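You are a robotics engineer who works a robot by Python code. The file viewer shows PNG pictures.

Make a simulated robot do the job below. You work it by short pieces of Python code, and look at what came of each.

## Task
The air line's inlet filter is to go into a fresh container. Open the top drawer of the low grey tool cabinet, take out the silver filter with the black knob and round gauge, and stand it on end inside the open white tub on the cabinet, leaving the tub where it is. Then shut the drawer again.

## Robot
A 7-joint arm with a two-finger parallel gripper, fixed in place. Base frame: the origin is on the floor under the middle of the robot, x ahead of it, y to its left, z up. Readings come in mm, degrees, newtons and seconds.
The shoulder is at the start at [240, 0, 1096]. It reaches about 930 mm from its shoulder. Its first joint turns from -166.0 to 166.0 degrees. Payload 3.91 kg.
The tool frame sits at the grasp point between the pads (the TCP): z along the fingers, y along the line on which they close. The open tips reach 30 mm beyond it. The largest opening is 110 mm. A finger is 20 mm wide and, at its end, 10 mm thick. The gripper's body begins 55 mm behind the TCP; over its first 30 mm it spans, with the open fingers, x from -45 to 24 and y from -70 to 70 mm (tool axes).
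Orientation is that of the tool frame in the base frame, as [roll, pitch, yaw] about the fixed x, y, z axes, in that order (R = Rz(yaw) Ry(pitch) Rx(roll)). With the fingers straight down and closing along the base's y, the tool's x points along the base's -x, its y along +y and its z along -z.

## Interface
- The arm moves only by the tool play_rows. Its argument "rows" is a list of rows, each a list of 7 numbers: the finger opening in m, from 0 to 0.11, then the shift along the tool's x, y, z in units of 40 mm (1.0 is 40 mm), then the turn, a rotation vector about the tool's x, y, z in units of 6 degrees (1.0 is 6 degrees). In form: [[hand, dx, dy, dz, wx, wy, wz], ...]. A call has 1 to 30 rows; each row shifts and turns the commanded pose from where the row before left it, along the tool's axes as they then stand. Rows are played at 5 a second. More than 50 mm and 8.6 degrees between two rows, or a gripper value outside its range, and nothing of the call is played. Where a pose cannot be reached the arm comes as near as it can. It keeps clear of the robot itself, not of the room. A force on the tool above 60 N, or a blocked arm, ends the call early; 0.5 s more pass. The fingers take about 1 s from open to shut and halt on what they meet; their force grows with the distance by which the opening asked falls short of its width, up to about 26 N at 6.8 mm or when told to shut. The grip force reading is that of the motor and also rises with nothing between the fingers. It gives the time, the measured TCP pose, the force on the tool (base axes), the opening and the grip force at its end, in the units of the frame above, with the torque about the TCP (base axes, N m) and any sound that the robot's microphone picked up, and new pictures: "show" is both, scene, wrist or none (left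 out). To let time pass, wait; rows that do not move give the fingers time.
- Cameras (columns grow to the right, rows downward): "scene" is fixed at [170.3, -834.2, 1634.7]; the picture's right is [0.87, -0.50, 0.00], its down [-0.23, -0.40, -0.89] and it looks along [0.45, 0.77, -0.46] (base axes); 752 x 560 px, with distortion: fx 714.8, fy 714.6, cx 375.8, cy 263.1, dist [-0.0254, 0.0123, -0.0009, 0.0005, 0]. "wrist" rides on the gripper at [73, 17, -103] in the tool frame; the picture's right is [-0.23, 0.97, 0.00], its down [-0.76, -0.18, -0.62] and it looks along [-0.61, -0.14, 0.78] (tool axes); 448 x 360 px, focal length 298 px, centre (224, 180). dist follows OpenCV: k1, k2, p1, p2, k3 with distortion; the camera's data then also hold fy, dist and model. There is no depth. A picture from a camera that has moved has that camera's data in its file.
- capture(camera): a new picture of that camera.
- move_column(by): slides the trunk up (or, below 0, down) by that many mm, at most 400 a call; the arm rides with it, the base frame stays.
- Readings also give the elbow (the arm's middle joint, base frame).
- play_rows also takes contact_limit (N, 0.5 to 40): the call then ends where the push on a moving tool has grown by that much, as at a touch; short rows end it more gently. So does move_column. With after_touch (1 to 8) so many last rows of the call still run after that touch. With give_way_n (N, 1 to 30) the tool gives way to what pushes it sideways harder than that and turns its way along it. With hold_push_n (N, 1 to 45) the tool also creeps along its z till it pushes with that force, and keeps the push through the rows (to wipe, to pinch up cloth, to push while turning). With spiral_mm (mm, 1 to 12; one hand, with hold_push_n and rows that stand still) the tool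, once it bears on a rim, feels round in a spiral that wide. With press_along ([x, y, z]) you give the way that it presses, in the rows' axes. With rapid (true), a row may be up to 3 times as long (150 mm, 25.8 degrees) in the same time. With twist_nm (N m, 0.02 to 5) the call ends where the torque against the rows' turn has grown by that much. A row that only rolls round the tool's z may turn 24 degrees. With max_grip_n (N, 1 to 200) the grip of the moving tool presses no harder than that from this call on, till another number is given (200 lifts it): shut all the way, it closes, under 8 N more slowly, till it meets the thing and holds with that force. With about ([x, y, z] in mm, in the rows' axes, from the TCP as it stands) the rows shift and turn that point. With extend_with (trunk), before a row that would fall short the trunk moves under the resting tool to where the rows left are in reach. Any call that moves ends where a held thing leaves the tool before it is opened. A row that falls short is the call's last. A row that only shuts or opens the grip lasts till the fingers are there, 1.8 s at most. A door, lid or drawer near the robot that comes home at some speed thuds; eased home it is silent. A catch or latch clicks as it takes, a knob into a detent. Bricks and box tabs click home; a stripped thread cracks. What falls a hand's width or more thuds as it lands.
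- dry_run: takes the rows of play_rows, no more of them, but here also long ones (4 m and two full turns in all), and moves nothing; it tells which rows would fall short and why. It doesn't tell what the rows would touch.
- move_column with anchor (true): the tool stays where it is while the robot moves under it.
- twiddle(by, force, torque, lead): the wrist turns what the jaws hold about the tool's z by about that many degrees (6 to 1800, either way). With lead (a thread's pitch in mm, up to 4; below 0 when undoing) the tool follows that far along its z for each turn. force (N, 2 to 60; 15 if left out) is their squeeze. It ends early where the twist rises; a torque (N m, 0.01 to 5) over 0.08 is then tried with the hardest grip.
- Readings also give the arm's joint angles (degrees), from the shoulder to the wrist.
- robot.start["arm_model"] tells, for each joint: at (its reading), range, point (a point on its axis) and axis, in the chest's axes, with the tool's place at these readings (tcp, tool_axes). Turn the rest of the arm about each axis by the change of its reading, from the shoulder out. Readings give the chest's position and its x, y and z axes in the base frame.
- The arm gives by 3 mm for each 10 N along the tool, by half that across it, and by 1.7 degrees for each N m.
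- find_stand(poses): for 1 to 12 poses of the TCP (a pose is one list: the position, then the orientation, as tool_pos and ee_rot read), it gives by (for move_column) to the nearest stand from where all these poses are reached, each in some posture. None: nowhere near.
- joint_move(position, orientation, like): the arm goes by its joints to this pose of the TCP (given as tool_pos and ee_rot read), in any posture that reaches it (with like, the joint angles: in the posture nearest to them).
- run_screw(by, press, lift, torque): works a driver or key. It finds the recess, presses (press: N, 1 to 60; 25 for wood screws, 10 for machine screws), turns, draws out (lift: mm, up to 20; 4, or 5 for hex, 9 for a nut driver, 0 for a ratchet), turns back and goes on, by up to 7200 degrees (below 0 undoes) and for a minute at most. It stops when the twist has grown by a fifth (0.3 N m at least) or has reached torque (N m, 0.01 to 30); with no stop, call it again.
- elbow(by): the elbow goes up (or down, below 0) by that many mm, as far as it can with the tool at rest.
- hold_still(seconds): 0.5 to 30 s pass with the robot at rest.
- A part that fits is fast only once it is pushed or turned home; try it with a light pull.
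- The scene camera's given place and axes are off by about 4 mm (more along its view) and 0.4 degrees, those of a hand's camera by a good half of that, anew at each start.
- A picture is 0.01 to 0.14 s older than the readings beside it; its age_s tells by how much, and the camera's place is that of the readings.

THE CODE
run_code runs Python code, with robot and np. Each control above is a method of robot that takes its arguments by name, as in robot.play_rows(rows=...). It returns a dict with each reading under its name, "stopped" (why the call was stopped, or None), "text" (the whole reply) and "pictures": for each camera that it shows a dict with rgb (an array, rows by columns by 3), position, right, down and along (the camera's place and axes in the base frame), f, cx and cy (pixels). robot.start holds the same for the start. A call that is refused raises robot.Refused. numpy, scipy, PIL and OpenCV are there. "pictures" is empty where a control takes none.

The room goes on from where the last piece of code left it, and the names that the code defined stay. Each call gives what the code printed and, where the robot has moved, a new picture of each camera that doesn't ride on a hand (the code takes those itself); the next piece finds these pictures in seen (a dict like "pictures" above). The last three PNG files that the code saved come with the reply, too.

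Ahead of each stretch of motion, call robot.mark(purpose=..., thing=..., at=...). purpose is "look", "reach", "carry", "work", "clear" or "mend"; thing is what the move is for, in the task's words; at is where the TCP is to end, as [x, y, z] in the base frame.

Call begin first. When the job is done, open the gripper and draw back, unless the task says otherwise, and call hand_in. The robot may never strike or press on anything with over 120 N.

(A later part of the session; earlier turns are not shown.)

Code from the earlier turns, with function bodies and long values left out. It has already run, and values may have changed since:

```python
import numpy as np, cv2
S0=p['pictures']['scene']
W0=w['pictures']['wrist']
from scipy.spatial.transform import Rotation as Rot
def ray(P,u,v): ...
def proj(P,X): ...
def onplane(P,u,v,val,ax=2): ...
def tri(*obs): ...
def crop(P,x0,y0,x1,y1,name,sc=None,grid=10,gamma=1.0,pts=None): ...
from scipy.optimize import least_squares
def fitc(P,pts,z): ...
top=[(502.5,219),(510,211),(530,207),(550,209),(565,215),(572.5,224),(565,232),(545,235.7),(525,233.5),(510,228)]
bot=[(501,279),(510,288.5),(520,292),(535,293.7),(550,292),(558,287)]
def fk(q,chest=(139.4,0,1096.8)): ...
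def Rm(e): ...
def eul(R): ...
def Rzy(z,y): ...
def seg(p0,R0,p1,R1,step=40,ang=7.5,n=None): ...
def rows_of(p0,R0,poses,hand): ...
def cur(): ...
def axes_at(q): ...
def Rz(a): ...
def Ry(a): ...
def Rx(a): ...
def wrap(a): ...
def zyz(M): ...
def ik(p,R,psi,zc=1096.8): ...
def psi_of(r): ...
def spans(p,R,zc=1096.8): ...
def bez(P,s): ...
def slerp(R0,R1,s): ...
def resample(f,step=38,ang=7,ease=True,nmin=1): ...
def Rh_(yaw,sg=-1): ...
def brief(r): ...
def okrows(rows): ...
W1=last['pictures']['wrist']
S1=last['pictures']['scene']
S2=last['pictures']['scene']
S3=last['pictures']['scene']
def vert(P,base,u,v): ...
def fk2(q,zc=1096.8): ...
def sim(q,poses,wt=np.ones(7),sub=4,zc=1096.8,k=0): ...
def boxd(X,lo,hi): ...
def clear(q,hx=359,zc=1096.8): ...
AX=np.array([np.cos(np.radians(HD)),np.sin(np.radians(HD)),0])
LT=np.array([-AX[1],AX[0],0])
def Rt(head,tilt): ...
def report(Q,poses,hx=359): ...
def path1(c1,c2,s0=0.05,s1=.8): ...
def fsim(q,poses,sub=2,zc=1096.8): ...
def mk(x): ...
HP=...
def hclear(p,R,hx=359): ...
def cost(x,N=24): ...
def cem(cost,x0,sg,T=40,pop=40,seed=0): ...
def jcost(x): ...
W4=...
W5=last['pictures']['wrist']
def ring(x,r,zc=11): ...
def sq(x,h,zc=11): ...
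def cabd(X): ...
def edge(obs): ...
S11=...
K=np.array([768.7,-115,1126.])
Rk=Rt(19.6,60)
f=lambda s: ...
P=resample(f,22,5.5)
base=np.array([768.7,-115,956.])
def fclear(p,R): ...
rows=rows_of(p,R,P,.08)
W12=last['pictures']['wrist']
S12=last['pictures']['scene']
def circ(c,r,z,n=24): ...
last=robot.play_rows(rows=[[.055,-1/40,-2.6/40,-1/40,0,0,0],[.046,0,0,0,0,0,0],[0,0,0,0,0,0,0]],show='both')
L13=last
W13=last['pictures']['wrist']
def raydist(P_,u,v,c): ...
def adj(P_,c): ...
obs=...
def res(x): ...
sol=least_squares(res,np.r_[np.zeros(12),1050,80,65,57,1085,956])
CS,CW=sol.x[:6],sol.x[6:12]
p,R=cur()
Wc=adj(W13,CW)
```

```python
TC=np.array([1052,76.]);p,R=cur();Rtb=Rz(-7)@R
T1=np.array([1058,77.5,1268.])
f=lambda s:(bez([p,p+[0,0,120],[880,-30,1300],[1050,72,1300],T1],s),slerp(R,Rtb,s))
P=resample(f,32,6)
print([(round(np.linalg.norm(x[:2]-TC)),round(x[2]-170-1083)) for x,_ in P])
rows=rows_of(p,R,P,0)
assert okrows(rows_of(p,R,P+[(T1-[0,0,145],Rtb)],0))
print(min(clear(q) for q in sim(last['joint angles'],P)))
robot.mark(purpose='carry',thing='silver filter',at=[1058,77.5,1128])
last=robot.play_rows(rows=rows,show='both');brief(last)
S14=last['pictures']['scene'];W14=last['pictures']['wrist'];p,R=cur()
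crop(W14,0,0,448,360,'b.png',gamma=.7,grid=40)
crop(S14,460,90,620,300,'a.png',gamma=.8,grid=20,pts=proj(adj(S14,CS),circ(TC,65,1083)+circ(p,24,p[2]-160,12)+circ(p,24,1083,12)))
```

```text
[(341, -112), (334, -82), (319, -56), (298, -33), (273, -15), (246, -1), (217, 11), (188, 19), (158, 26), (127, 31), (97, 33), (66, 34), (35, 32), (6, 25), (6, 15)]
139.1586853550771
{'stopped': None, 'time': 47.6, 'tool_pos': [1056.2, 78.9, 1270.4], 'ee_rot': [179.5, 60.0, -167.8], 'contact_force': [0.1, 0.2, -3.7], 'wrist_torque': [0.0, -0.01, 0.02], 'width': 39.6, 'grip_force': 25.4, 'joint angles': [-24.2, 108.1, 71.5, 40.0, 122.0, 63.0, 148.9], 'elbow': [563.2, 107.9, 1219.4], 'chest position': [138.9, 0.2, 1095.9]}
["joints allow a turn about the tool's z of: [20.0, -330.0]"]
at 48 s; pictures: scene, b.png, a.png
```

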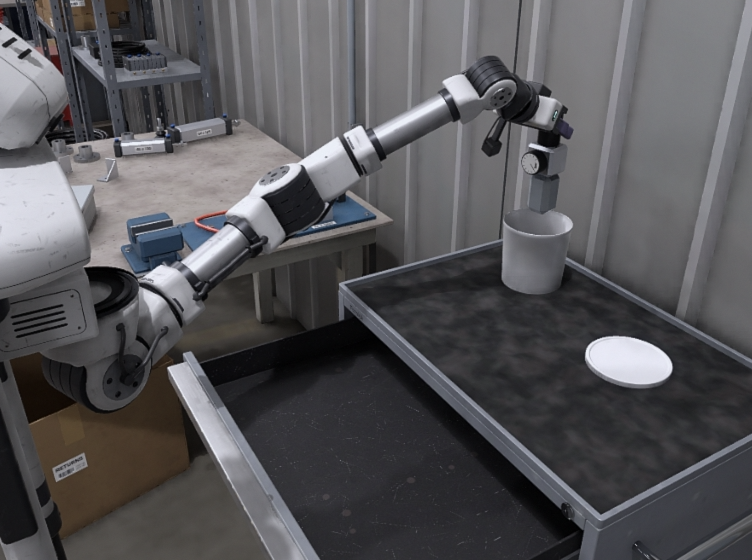

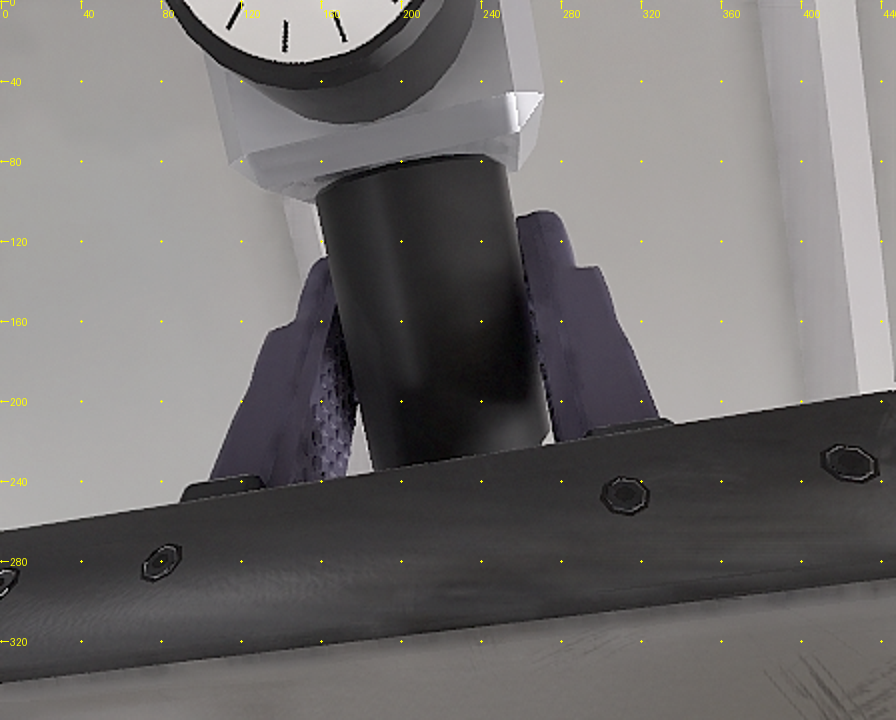

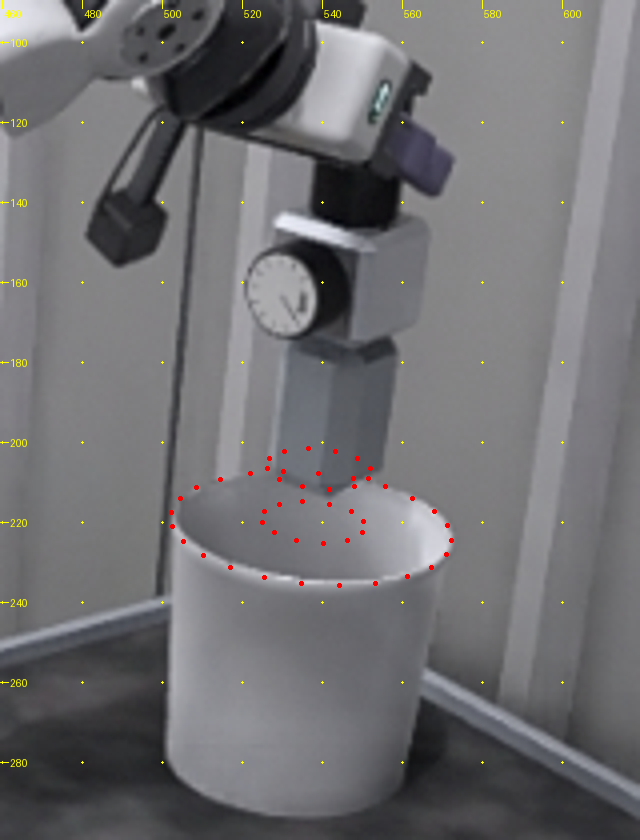

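```python
p,R=cur()
last=robot.play_rows(rows=rows_of(p,R,[(p+[d/80,0,-d],R) for d in (12,34,58,80,94)],0));brief(last)
if last['stopped'] is None and abs(last['contact_force'][2]+3.3)<2:
    p,R=cur();zs=[p[2]-15,p[2]-30,1137]+list(np.arange(1135,1121,-1.5))
    last=robot.play_rows(rows=rows_of(p,R,[(np.array([p[0],p[1],z]),R) for z in zs],0),contact_limit=2.5,show='both');brief(last)
    S15=last['pictures']['scene'];W15=last['pictures']['wrist'];p,R=cur()
    crop(W15,0,0,448,360,'b.png',gamma=.9,grid=40,pts=proj(adj(W15,CW),circ(TC,65,1083)))
    crop(S15,460,130,620,310,'a.png',gamma=.8,grid=20,pts=proj(adj(S15,CS),circ(TC,65,1083)))
```

```text
{'stopped': None, 'time': 49.0, 'tool_pos': [1058.3, 77.9, 1174.8], 'ee_rot': [179.6, 60.2, -167.8], 'contact_force': [-0.5, -0.7, -3.3], 'wrist_torque': [-0.03, 0.07, 0.0], 'width': 39.6, 'grip_force': 25.6, 'joint angles': [-30.9, 99.5, 74.2, 55.0, 128.9, 60.4, 138.2], 'elbow': [559.9, 153.5, 1167.5], 'chest position': [140.2, -0.1, 1097.5]}
["joints allow a turn about the tool's z of: [40.0, -330.0]"]
{'stopped': "stopped in row 2: the force on the tool changed by as much as was asked; the commanded pose now lies on the row's line, as far along as the tool got", 'time': 50.3, 'tool_pos': [1057.9, 76.3, 1165.4], 'ee_rot': [179.5, 60.2, -167.9], 'contact_force': [0.1, 0.9, -2.6], 'wrist_torque': [-0.04, 0.05, 0.03], 'width': 39.6, 'grip_force': 25.5, 'joint angles': [-31.4, 98.8, 74.9, 56.2, 129.4, 60.1, 137.1], 'elbow': [559.8, 154.5, 1162.5], 'chest position': [139.9, -0.1, 1097.4]}
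["joints allow a turn about the tool's z of: [40.0, -330.0]", "stopped in row 2: the force on the tool changed by as much as was asked; the commanded pose now lies on the row's line, as far along as the tool got"]
at 50 s; pictures: scene, b.png, a.png
```

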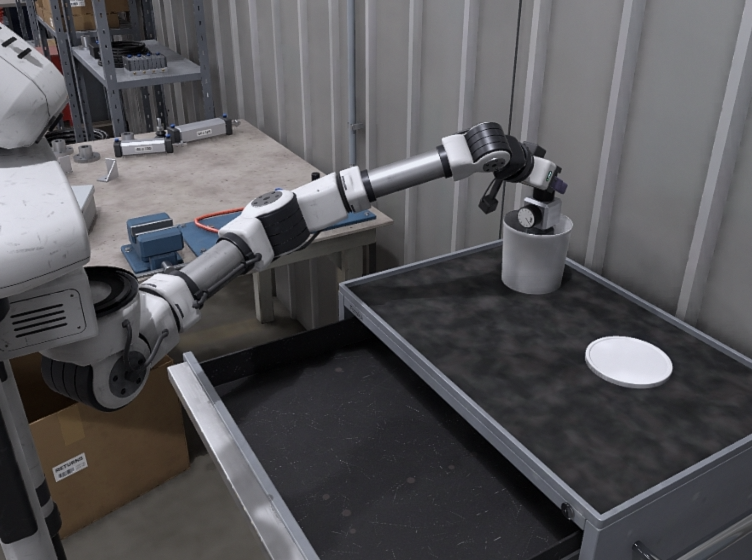

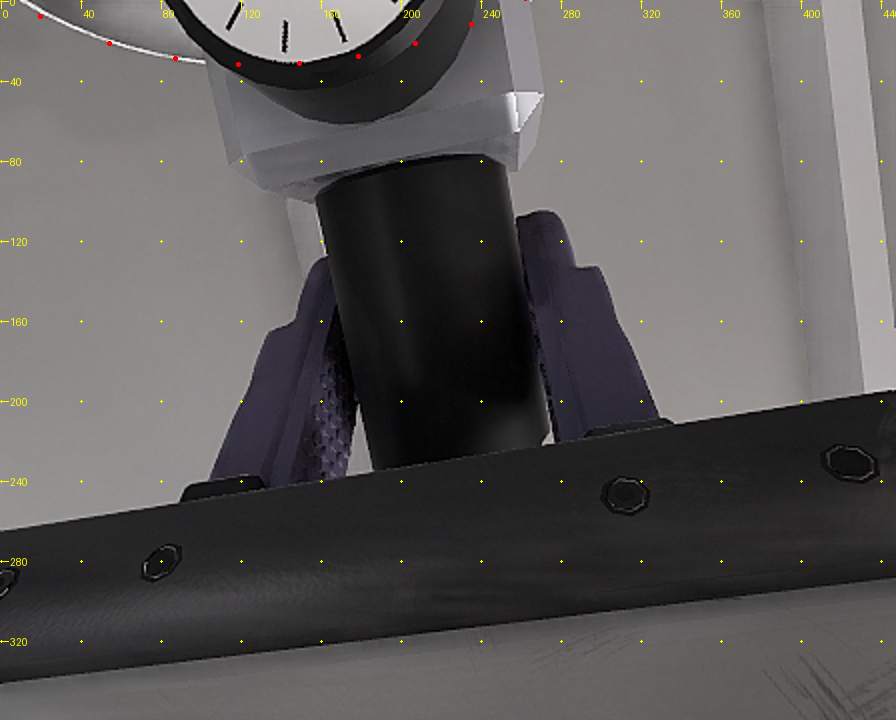

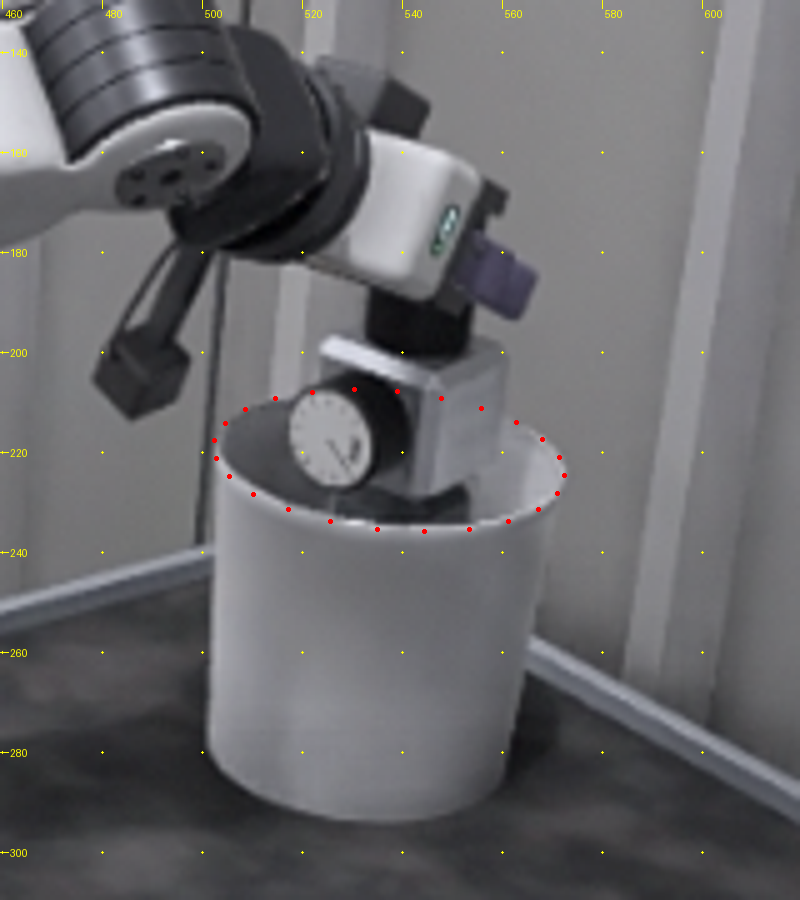

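```python
p,R=cur();zs=[p[2]-d for d in (1.5,3,4.5,6.5,9,12,15,18,21,24,27,29)]+list(np.arange(1135,1121,-1.5))
last=robot.play_rows(rows=rows_of(p,R,[(np.array([p[0],p[1],z]),R) for z in zs],0),contact_limit=3.5,show='both');brief(last)
S15=last['pictures']['scene'];W15=last['pictures']['wrist'];p,R=cur()
crop(W15,0,0,448,360,'b.png',gamma=.9,grid=40,pts=proj(adj(W15,CW),circ(TC,65,1083)))
crop(S15,460,130,620,310,'a.png',gamma=.8,grid=20,pts=proj(adj(S15,CS),circ(TC,65,1083)))
```

```text
{'stopped': "stopped in row 3: the force on the tool changed by as much as was asked; the commanded pose now lies on the row's line, as far along as the tool got", 'time': 51.5, 'tool_pos': [1057.7, 76.5, 1165.4], 'ee_rot': [179.7, 60.0, -167.7], 'contact_force': [1.1, -0.1, -1.6], 'wrist_torque': [-0.02, -0.06, 0.01], 'width': 39.6, 'grip_force': 25.7, 'joint angles': [-31.5, 98.8, 74.9, 56.4, 129.3, 60.1, 137.0], 'elbow': [559.8, 154.5, 1162.5], 'chest position': [140.1, -0.2, 1097.5]}
["joints allow a turn about the tool's z of: [40.0, -330.0]", "stopped in row 3: the force on the tool changed by as much as was asked; the commanded pose now lies on the row's line, as far along as the tool got"]
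at 51 s; pictures: scene, b.png, a.png
```

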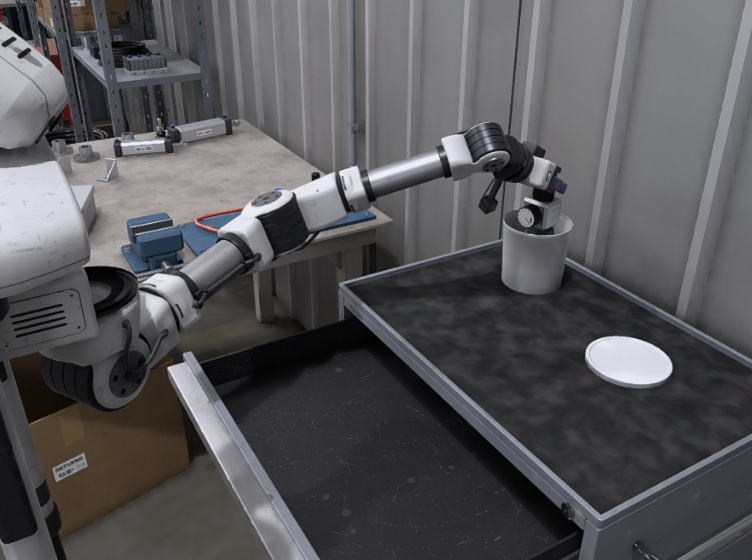

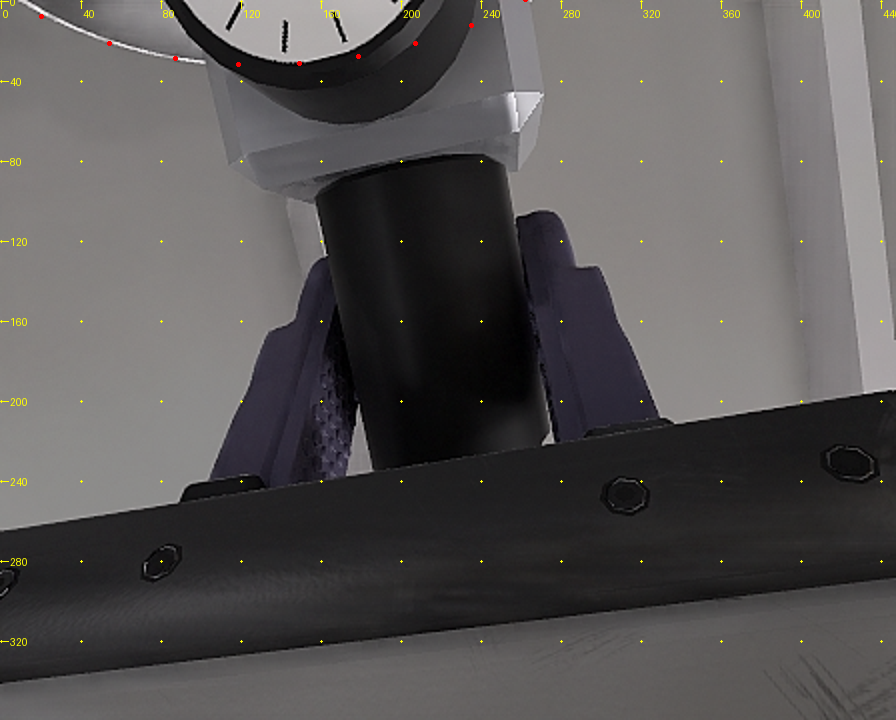

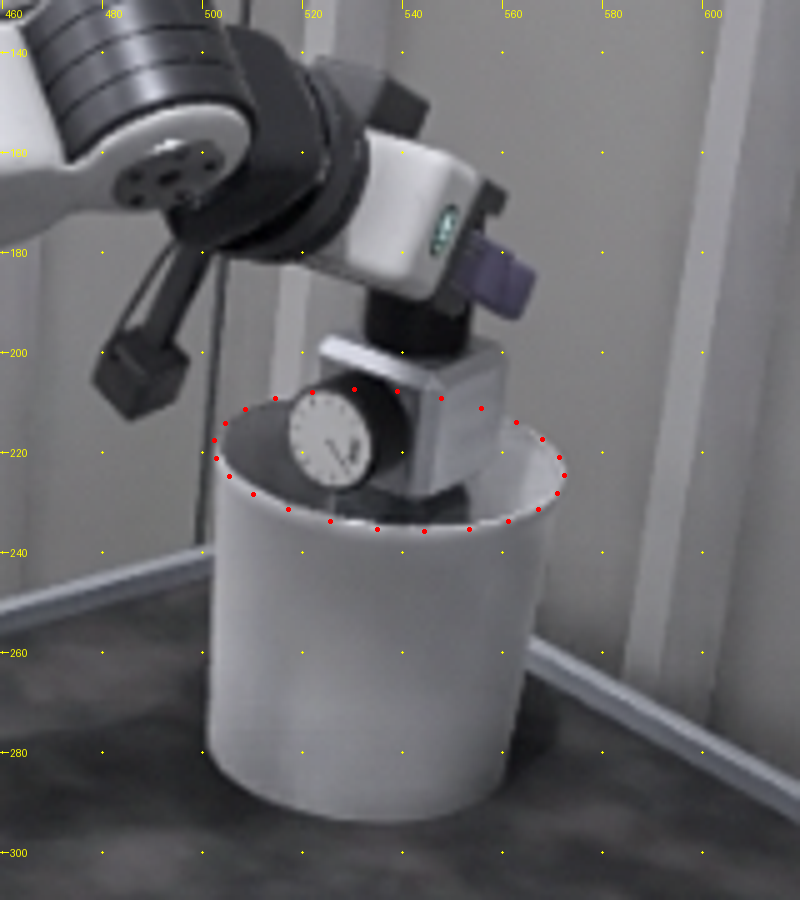

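```python
last=robot.hold_still(seconds=1.0);brief(last)
c=robot.capture(camera='scene');print(c['text'])
ims=[robot.capture(camera='scene')['pictures']['scene']['rgb'].astype(float) for _ in range(6)]
Sm=dict(S15);Sm['rgb']=np.clip((np.mean(ims,0)-50)*1.8,0,255).astype(np.uint8)
p,R=cur();h=np.array([np.cos(np.radians(12.3)),np.sin(np.radians(12.3)),0]);l=np.array([-h[1],h[0],0])
gz=p[2]-169.5+109
gp=[np.array([p[0],p[1],gz])-h*48+20.5*(np.cos(t)*l+np.sin(t)*np.array([0,0,1])) for t in np.linspace(0,6.28,16)]
crop(Sm,480,180,600,300,'a.png',grid=20,pts=proj(adj(S15,CS),gp))
Se=dict(S0);Se['rgb']=np.clip((np.mean([x['rgb'].astype(float) for x in (S0,S1,S2,S3)],0)-70)*1.7,0,255).astype(np.uint8);crop(Se,480,190,600,310,'b.png',grid=20)
```

```text
{'stopped': None, 'time': 52.5, 'tool_pos': [1057.8, 76.4, 1165.4], 'ee_rot': [179.6, 59.9, -167.8], 'contact_force': [-0.4, 0.3, -2.2], 'wrist_torque': [-0.07, -0.02, -0.01], 'width': 39.6, 'grip_force': 25.7, 'joint angles': [-31.5, 98.9, 74.9, 56.4, 129.3, 60.1, 137.0], 'elbow': [561.6, 154.9, 1160.7], 'chest position': [140.1, -0.2, 1097.5]}
['mean force: [-0.04, 0.11, -2.25]']
taken
at 52 s; pictures: scene, a.png, b.png
```

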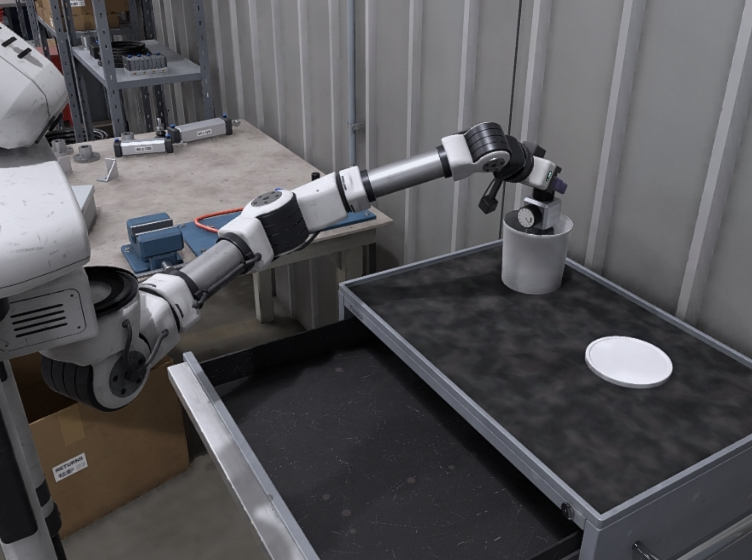

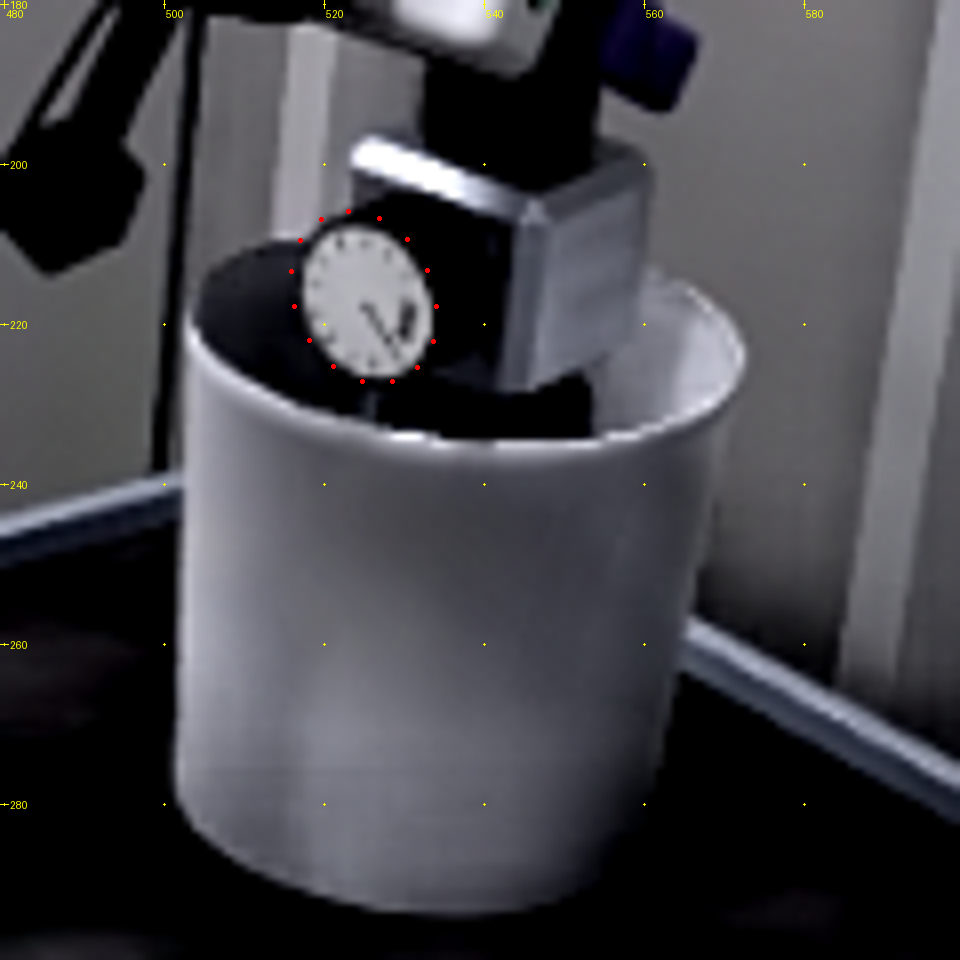

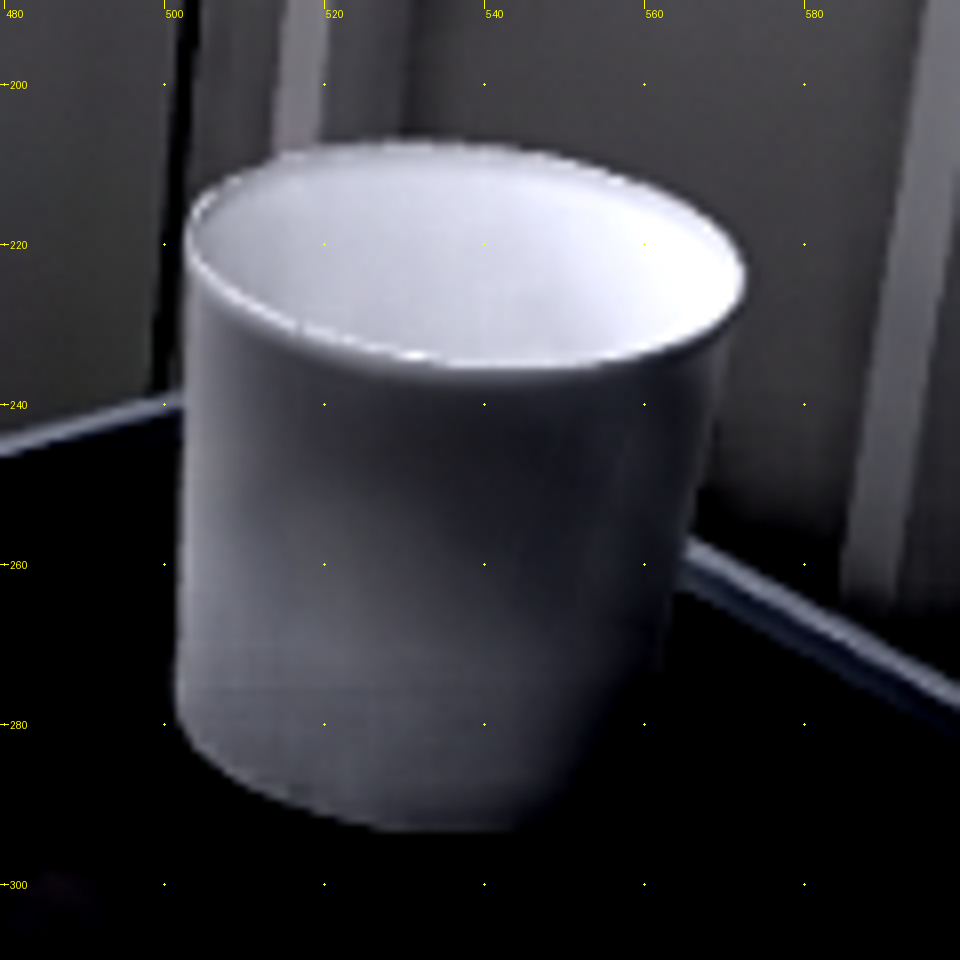

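```python
p,R=cur()
last=robot.play_rows(rows=rows_of(p,R,[(p-[0,0,1.8],R)]*4,0));brief(last)
T=[last['wrist_torque']]
for i in range(2):
    last=robot.hold_still(seconds=.5);T.append(last['wrist_torque']);print(last['mean force'],last['wrist_torque'],last['tool_pos'],last['ee_rot'])
print(np.mean(T,0))
```

```text
{'stopped': None, 'time': 53.3, 'tool_pos': [1057.3, 75.5, 1165.4], 'ee_rot': [179.4, 60.2, -168.0], 'contact_force': [0.8, -0.1, 1.6], 'wrist_torque': [0.03, -0.07, -0.03], 'width': 39.6, 'grip_force': 25.7, 'joint angles': [-31.6, 98.8, 75.1, 56.7, 129.6, 60.1, 136.7], 'elbow': [558.9, 157.4, 1160.4], 'chest position': [139.8, -0.2, 1097.6]}
['mean force: [0.39, 0.8, 1.31]', "joints allow a turn about the tool's z of: [40.0, -330.0]"]
[0.7, 0.9, 2.53] [0.03, -0.04, -0.02] [1057.2, 75.5, 1165.4] [179.4, 60.2, -167.9]
[1.35, 0.5, 2.53] [0.04, -0.05, 0.0] [1057.2, 75.4, 1165.4] [179.5, 60.2, -167.9]
[ 0.03333333 -0.05333333 -0.01666667]
at 54 s; pictures: scene
```

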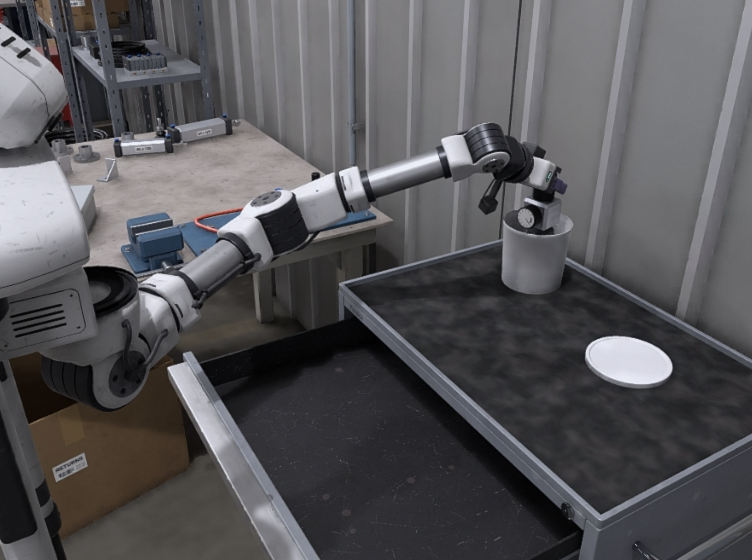

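```python
p,R=cur();foot=p-[0,0,169.5]
dR=Rot.from_rotvec(np.radians([-.65,.45,0])).as_matrix()
last=robot.play_rows(rows=rows_of(p,R,[(foot+dR@(p-foot),dR@R)]*5,0),show='wrist');brief(last)
crop(last['pictures']['wrist'],0,0,448,360,'b.png',gamma=.9,grid=40)
T=[last['wrist_torque']];F=[last['mean force']]
last=robot.hold_still(seconds=.5);T.append(last['wrist_torque']);F.append(last['mean force']);print(last['mean force'],last['wrist_torque'],last['tool_pos'],last['ee_rot'])
T=np.mean(T,0);F=np.mean(F,0)+[0,0,3.4]
print('contact offset',(-T[1]-.17*F[0])/F[2]*1000,(T[0]-.17*F[1])/F[2]*1000)
print('filter axis',cur()[1]@Rm(L13['ee_rot']).T@[0,0,1])
```

```text
{'stopped': None, 'time': 55.4, 'tool_pos': [1057.5, 77.6, 1166.2], 'ee_rot': [-179.4, 59.3, -167.1], 'contact_force': [1.4, 0.0, 2.3], 'wrist_torque': [-0.01, -0.04, 0.01], 'width': 39.6, 'grip_force': 25.5, 'joint angles': [-31.3, 98.8, 74.7, 55.5, 128.4, 60.2, 137.7], 'elbow': [558.7, 156.0, 1162.3], 'chest position': [139.7, -0.2, 1097.6]}
['mean force: [0.34, -0.1, 2.35]', "joints allow a turn about the tool's z of: [40.0, -330.0]"]
[-0.13, 0.47, 2.3] [-0.01, -0.05, -0.01] [1057.5, 77.6, 1166.2] [-179.4, 59.3, -167.1]
contact offset 4.74235807860262 -7.240174672489084
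filter axis [0.00679438 0.00966179 0.99993024]
at 56 s; pictures: scene, b.png
```

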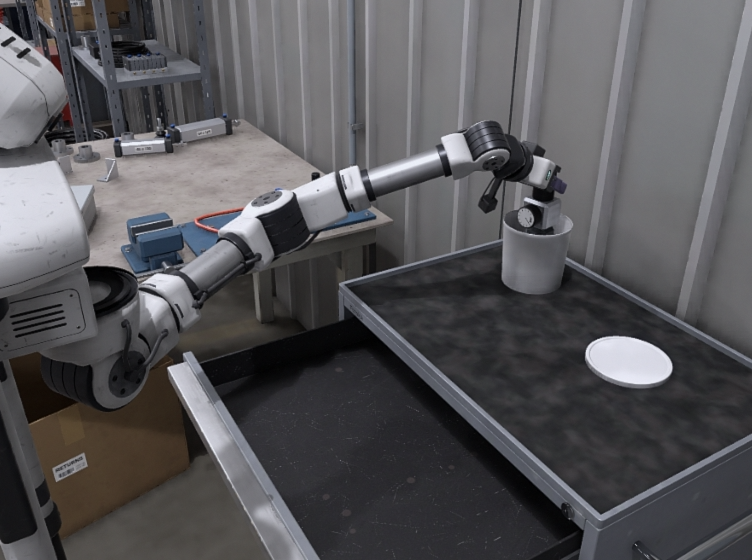

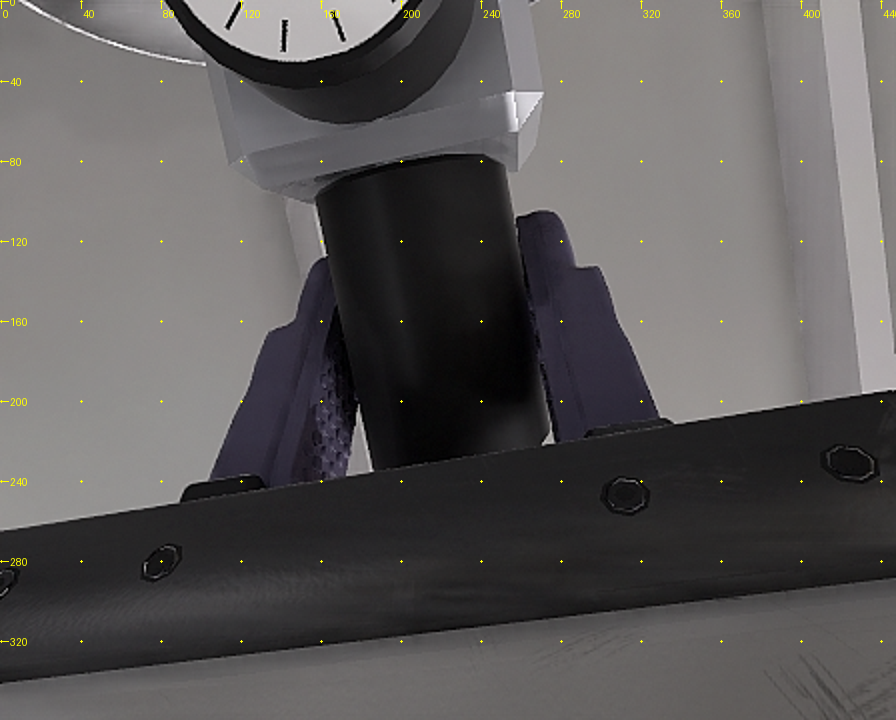

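```python
p,R=cur()
robot.mark(purpose='clear',thing='silver filter',at=p.tolist())
last=robot.play_rows(rows=rows_of(p,R,[(p+[0,-.5,.6],R)]*3,[0,0,.046])+[[.046,0,0,0,0,0,0]],show='both');brief(last)
W16=last['pictures']['wrist'];S16=last['pictures']['scene']
crop(W16,0,0,448,360,'b.png',gamma=.9,grid=40)
crop(S16,460,130,620,310,'a.png',gamma=.8,grid=20,pts=proj(adj(S16,CS),circ(TC,65,1083)))
```

```text
{'stopped': None, 'time': 57.2, 'tool_pos': [1059.5, 78.3, 1165.5], 'ee_rot': [-179.4, 59.3, -167.1], 'contact_force': [-1.1, 0.9, -0.8], 'wrist_torque': [0.01, 0.0, 0.0], 'width': 45.8, 'grip_force': 0.1, 'joint angles': [-31.3, 98.9, 74.7, 55.3, 128.3, 60.1, 137.8], 'elbow': [558.7, 156.0, 1162.3], 'chest position': [139.9, -0.2, 1097.5]}
['mean force: [-0.25, 0.02, 0.37]', "joints allow a turn about the tool's z of: [40.0, -330.0]"]
at 57 s; pictures: scene, b.png, a.png
```

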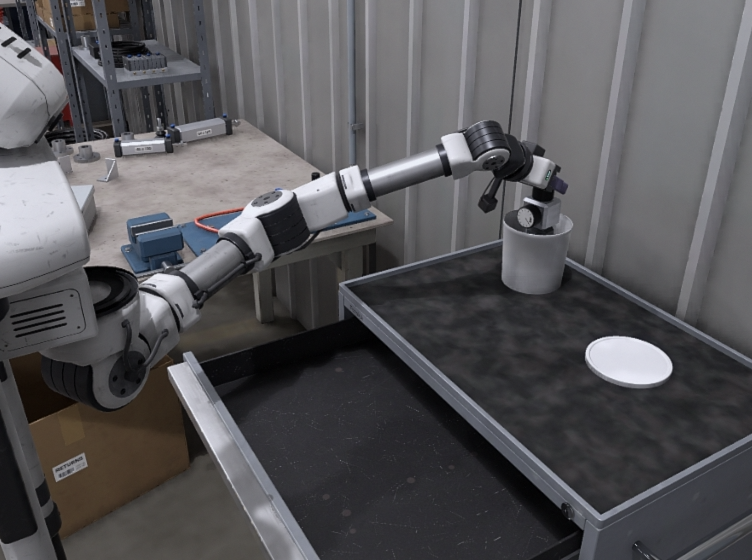

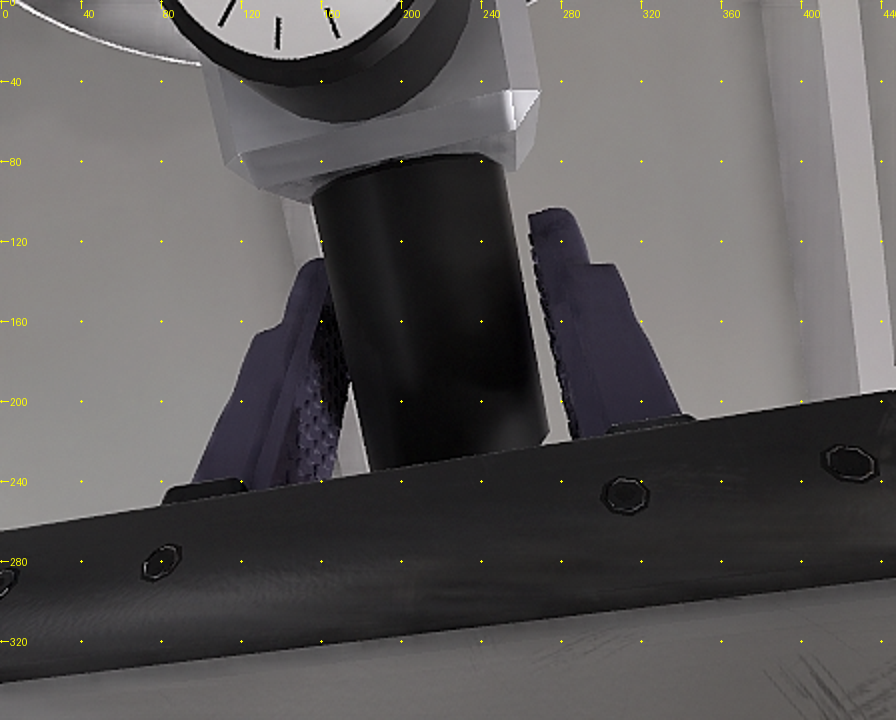

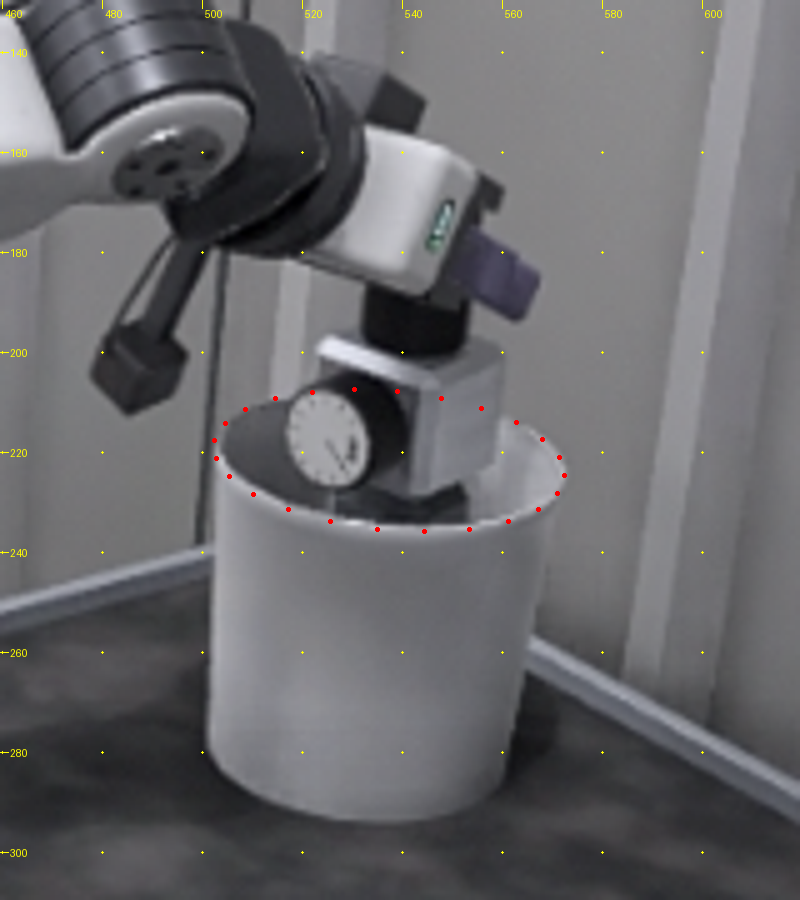

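```python
p,R=cur();LK=np.array([915,45,1248.]);Rlk=Rt(12,20)
f=lambda s:(bez([p,p-R[:,2]*90,LK],s),slerp(R,Rlk,np.clip((s-.2)/.8,0,1)))
P=resample(f,28,6.5);rows=[[.075,0,0,0,0,0,0]]+rows_of(p,R,P,.075)
assert okrows(rows)
robot.mark(purpose='clear',thing='silver filter',at=LK.tolist())
last=robot.play_rows(rows=rows,show='both');brief(last)
W17=last['pictures']['wrist'];S17=last['pictures']['scene'];Wc=adj(W17,CW)
u,v=proj(Wc,[[*TC,1083]])[0];x0=int(u-80);print(u,v)
crop(W17,x0,0,x0+170,170,'b.png',grid=40)
crop(W17,x0,0,x0+170,170,'a.png',grid=40,pts=proj(Wc,circ(TC,65,1083)+circ(TC,57,995)))
```

```text
{'stopped': None, 'time': 60.9, 'tool_pos': [917.1, 47.1, 1246.1], 'ee_rot': [-180.0, 20.0, -167.9], 'contact_force': [0.3, -0.3, 0.6], 'wrist_torque': [0.0, 0.0, -0.05], 'width': 74.6, 'grip_force': 0.2, 'joint angles': [-25.4, 113.5, 68.9, 41.8, 99.8, 103.9, 151.1], 'elbow': [548.8, 109.6, 1251.3], 'chest position': [140.0, -0.1, 1097.5]}
["joints allow a turn about the tool's z of: [20.0, -330.0]"]
235.86649820941847 115.42826669233112
at 61 s; pictures: scene, b.png, a.png
```

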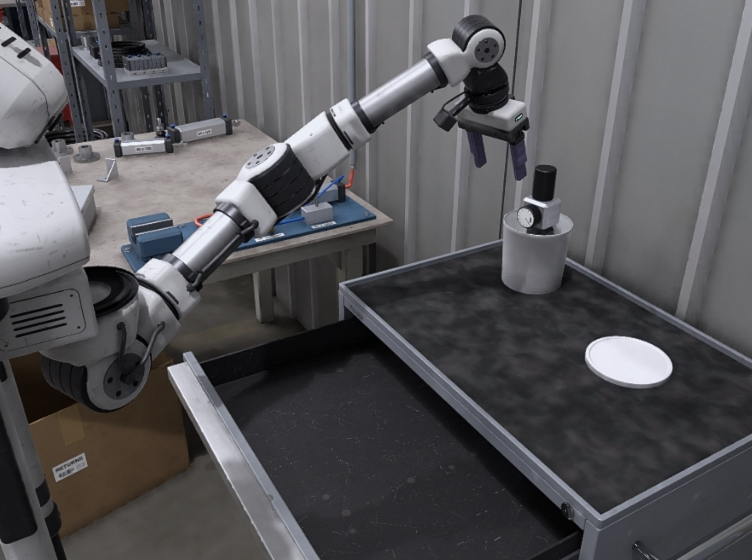

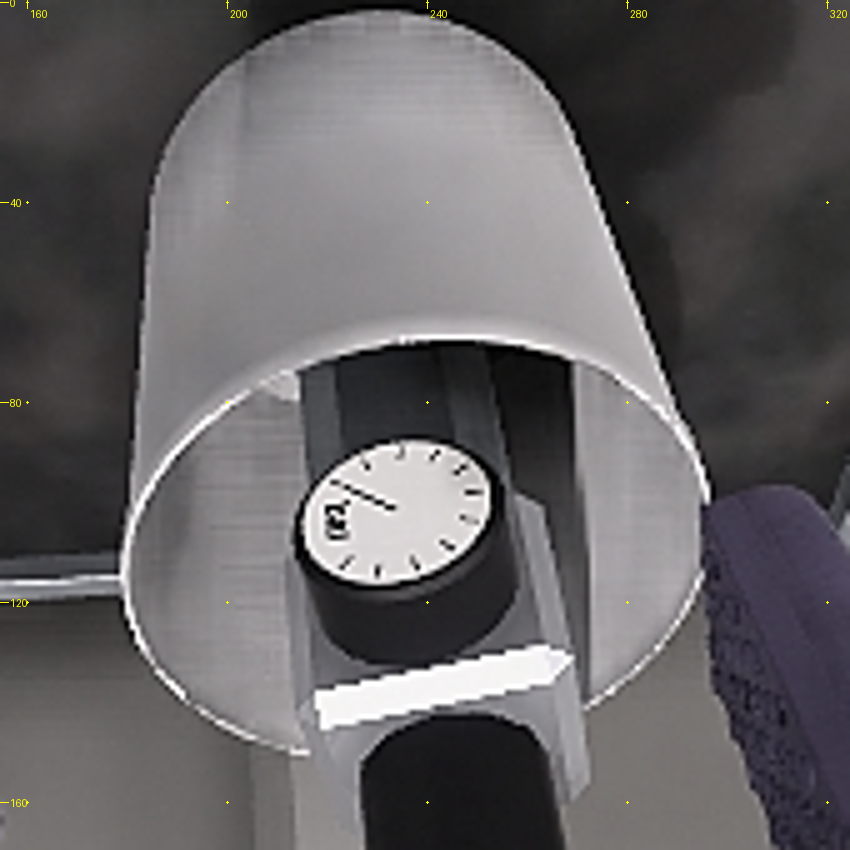

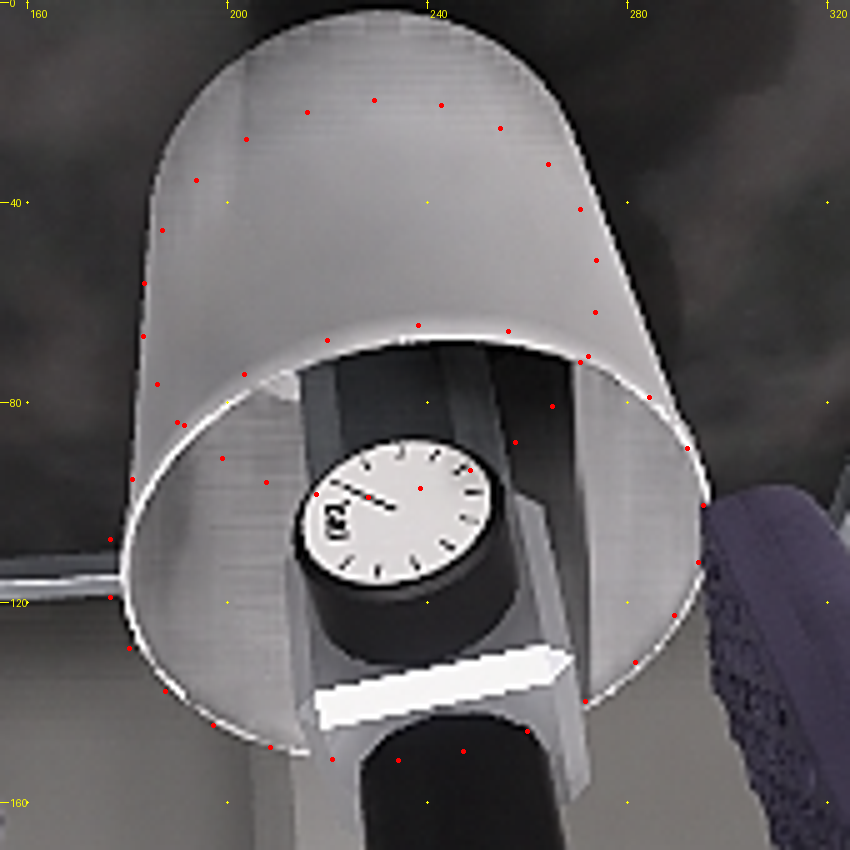

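```python
ims=[robot.capture(camera='wrist')['pictures']['wrist']['rgb'].astype(float) for _ in range(5)]
Wm=dict(W17);Wm['rgb']=np.mean(ims,0).astype(np.uint8)
rimw=[(179.5,115),(184,98),(200,80.5),(220,71),(245,67),(270,71.5),(290,86),(282,134),(200,145),(215,150),(188,135)]
c=fitc(Wc,rimw,1083);print(c)
for z in (958,965,975): print(z,np.linalg.norm(onplane(Wc,212,79,z)[:2]-c[0][:2]))
ft=[np.array([1058,77,996])+h*a_+l*b_ for a_ in(-12.5,12.5) for b_ in (-12.5,12.5)]+[np.array([1058,77,1006])+h*a_+l*b_ for a_ in(-22.5,) for b_ in (-12.5,12.5)]
crop(Wm,190,50,300,150,'b.png',grid=40,gamma=.5,pts=proj(Wc,ft))
print(fitc(Wc,[(186,34),(195,16),(210,5.5),(232,1.5),(252,7),(266,21)],956))
```

```text
(array([1053.7,   78.7,   64. ]), np.float64(0.6))
958 54.64912463551002
965 49.6607819713095
975 42.84348246890362
(array([1052. ,   78. ,   56.6]), np.float64(0.6))
at 61 s; pictures: b.png
```

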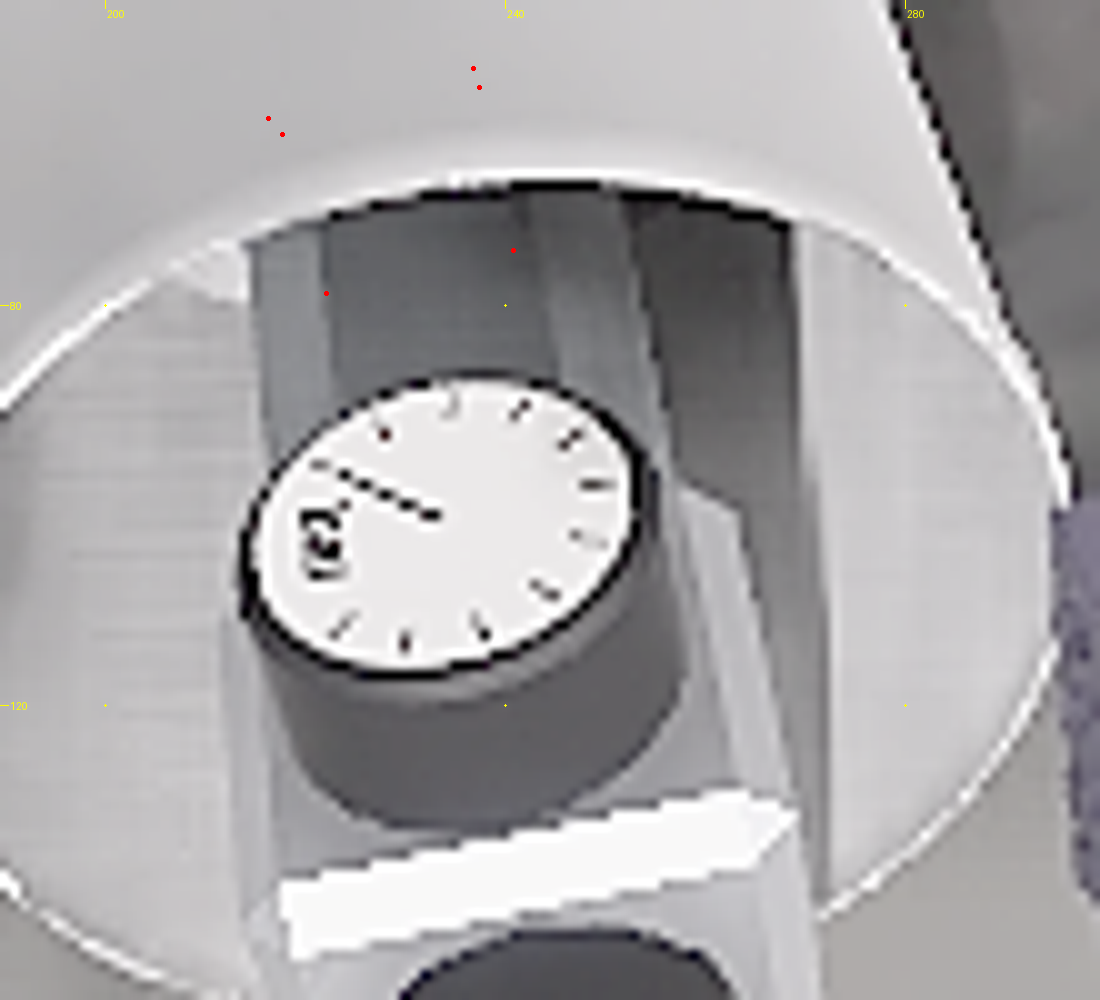

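```python
p,R=cur();camR=R.T@np.stack([Wc['right'],Wc['down'],Wc['along']],1);camp=R.T@(Wc['position']-p)
def wcam(p,R):
    M=R@camR;return dict(position=p+R@camp,right=M[:,0],down=M[:,1],along=M[:,2],f=298.3,cx=224,cy=180)
out=[]
for roll in range(-90,-181,-15):
  for tilt in (30,40,50,60):
    for head in (-15,0,12,25):
      Rl=Rt(head,tilt)@Rz(roll)
      for az in (200,220,240,260):
        for cz in (1340,1370):
          c=np.array([1053+75*np.cos(np.radians(az)),78+75*np.sin(np.radians(az)),cz]);pl=c-Rl@camp
          D=np.linalg.norm(pl-205*Rl[:,2]-[240,0,1097]);uv=proj(wcam(pl,Rl),circ([1053,78],55,960,8))
          tipz=(pl+HP@Rl.T)[:,2].min()
          if D<705 and tipz>1212 and uv[:,1].max()<200 and uv[:,1].min()>10 and uv[:,0].min()>150 and uv[:,0].max()<295:
              out.append((round(np.degrees(Rot.from_matrix(R.T@Rl).magnitude())),roll,tilt,head,az,cz,pl.round(),round(D),round(tipz),uv.mean(0).round()))
for o in sorted(out,key=lambda o:o[0])[:25]:print(o)
```

```text
(170, -180, 40, 0, 200, 1370, array([ 991.,   71., 1246.]), 694, 1216, array([239., 138.]))
(170, -180, 40, 0, 220, 1370, array([1004.,   49., 1246.]), 704, 1216, array([225., 150.]))
(180, -180, 40, 12, 200, 1370, array([ 987.,   73., 1246.]), 691, 1216, array([249., 133.]))
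(180, -180, 40, 12, 220, 1370, array([1000.,   50., 1246.]), 702, 1216, array([233., 142.]))
at 61 s; pictures: none, as the robot has not moved
```

```python
occ=np.zeros((360,448),np.uint8)
for poly in ([(0,262),(448,193),(448,360),(0,360)],[(5,258),(55,180),(92,138),(112,138),(127,168),(90,255)],[(331,90),(358,87),(380,112),(400,113),(448,165),(448,200),(378,206),(331,130)]): cv2.fillPoly(occ,[np.array(poly)],1)
tg=np.array(circ([1056,78],35,975,8)+circ([1056,78],35,1010,8))
out=[]
for roll in range(-45,-136,-15):
  for tilt in (20,30,40,50):
    for head in (-30,-15,0,12,25):
      Rl=Rt(head,tilt)@Rz(roll);ang=round(np.degrees(Rot.from_matrix(R.T@Rl).magnitude()))
      for az in (190,205,220,235,250):
       for rad in (110,135):
        for cz in (1310,1340,1370):
          c=np.array([1053+rad*np.cos(np.radians(az)),78+rad*np.sin(np.radians(az)),cz]);pl=c-Rl@camp
          D=np.linalg.norm(pl-205*Rl[:,2]-[240,0,1097])
          if D>708: continue
          uv=proj(wcam(pl,Rl),tg);dk=boxd(pl+HP@Rl.T,[1036,56,1000],[1080,100,1192]).min()
          if dk>30 and uv.min()>8 and uv[:,0].max()<440 and uv[:,1].max()<350 and not occ[uv[:,1].astype(int),uv[:,0].astype(int)].any():
              out.append((ang,roll,tilt,head,az,rad,cz,pl.round(),round(D),round(dk),uv.mean(0).round()))
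for rad in (110,135):
  for o in sorted([o for o in out if o[5]==rad],key=lambda o:o[0])[:10]:print(o)
```

```text
(111, -120, 40, 0, 205, 110, 1310, array([1003.,  105., 1220.]), 698, 41, array([332.,  49.]))
(113, -135, 40, -15, 190, 110, 1310, array([ 996.,  113., 1208.]), 699, 34, array([302.,  75.]))
(125, -135, 40, 0, 190, 110, 1340, array([ 980.,  124., 1238.]), 689, 58, array([323.,  50.]))
(125, -135, 40, 0, 190, 110, 1370, array([ 980.,  124., 1268.]), 702, 68, array([330.,  54.]))
(125, -135, 40, 0, 205, 110, 1310, array([ 989.,   97., 1208.]), 680, 32, array([302.,  74.]))
(135, -135, 30, 12, 220, 110, 1340, array([ 972.,   75., 1233.]), 707, 43, array([265.,  46.]))
(136, -135, 40, 12, 205, 110, 1340, array([ 974.,  103., 1238.]), 679, 55, array([320.,  55.]))
(136, -135, 40, 12, 205, 110, 1370, array([ 974.,  103., 1268.]), 693, 65, array([327.,  58.]))
(147, -135, 40, 25, 220, 110, 1310, array([ 973.,   81., 1208.]), 670, 45, array([311.,  54.]))
(147, -135, 40, 25, 220, 110, 1340, array([ 973.,   81., 1238.]), 683, 49, array([319.,  58.]))
(98, -120, 40, -15, 190, 135, 1310, array([ 987.,  112., 1220.]), 695, 38, array([307.,  51.]))
(98, -120, 40, -15, 190, 135, 1340, array([ 987.,  112., 1250.]), 708, 67, array([318.,  50.]))
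(111, -120, 40, 0, 205, 135, 1310, array([ 980.,   94., 1220.]), 676, 37, array([307.,  50.]))
(111, -120, 40, 0, 205, 135, 1340, array([ 980.,   94., 1250.]), 689, 66, array([318.,  50.]))
(111, -120, 40, 0, 205, 135, 1370, array([ 980.,   94., 1280.]), 703, 77, array([328.,  49.]))
(111, -135, 30, -15, 205, 135, 1340, array([ 964.,   80., 1233.]), 708, 39, array([242.,  71.]))
(113, -135, 40, -15, 190, 135, 1310, array([ 971.,  108., 1208.]), 676, 31, array([280.,  70.]))
(113, -135, 40, -15, 190, 135, 1340, array([ 971.,  108., 1238.]), 688, 55, array([290.,  72.]))
(113, -135, 40, -15, 190, 135, 1370, array([ 971.,  108., 1268.]), 702, 82, array([299.,  75.]))
(113, -135, 40, -15, 205, 135, 1340, array([ 982.,   75., 1238.]), 692, 42, array([285., 104.]))
at 61 s; pictures: none, as the robot has not moved
```

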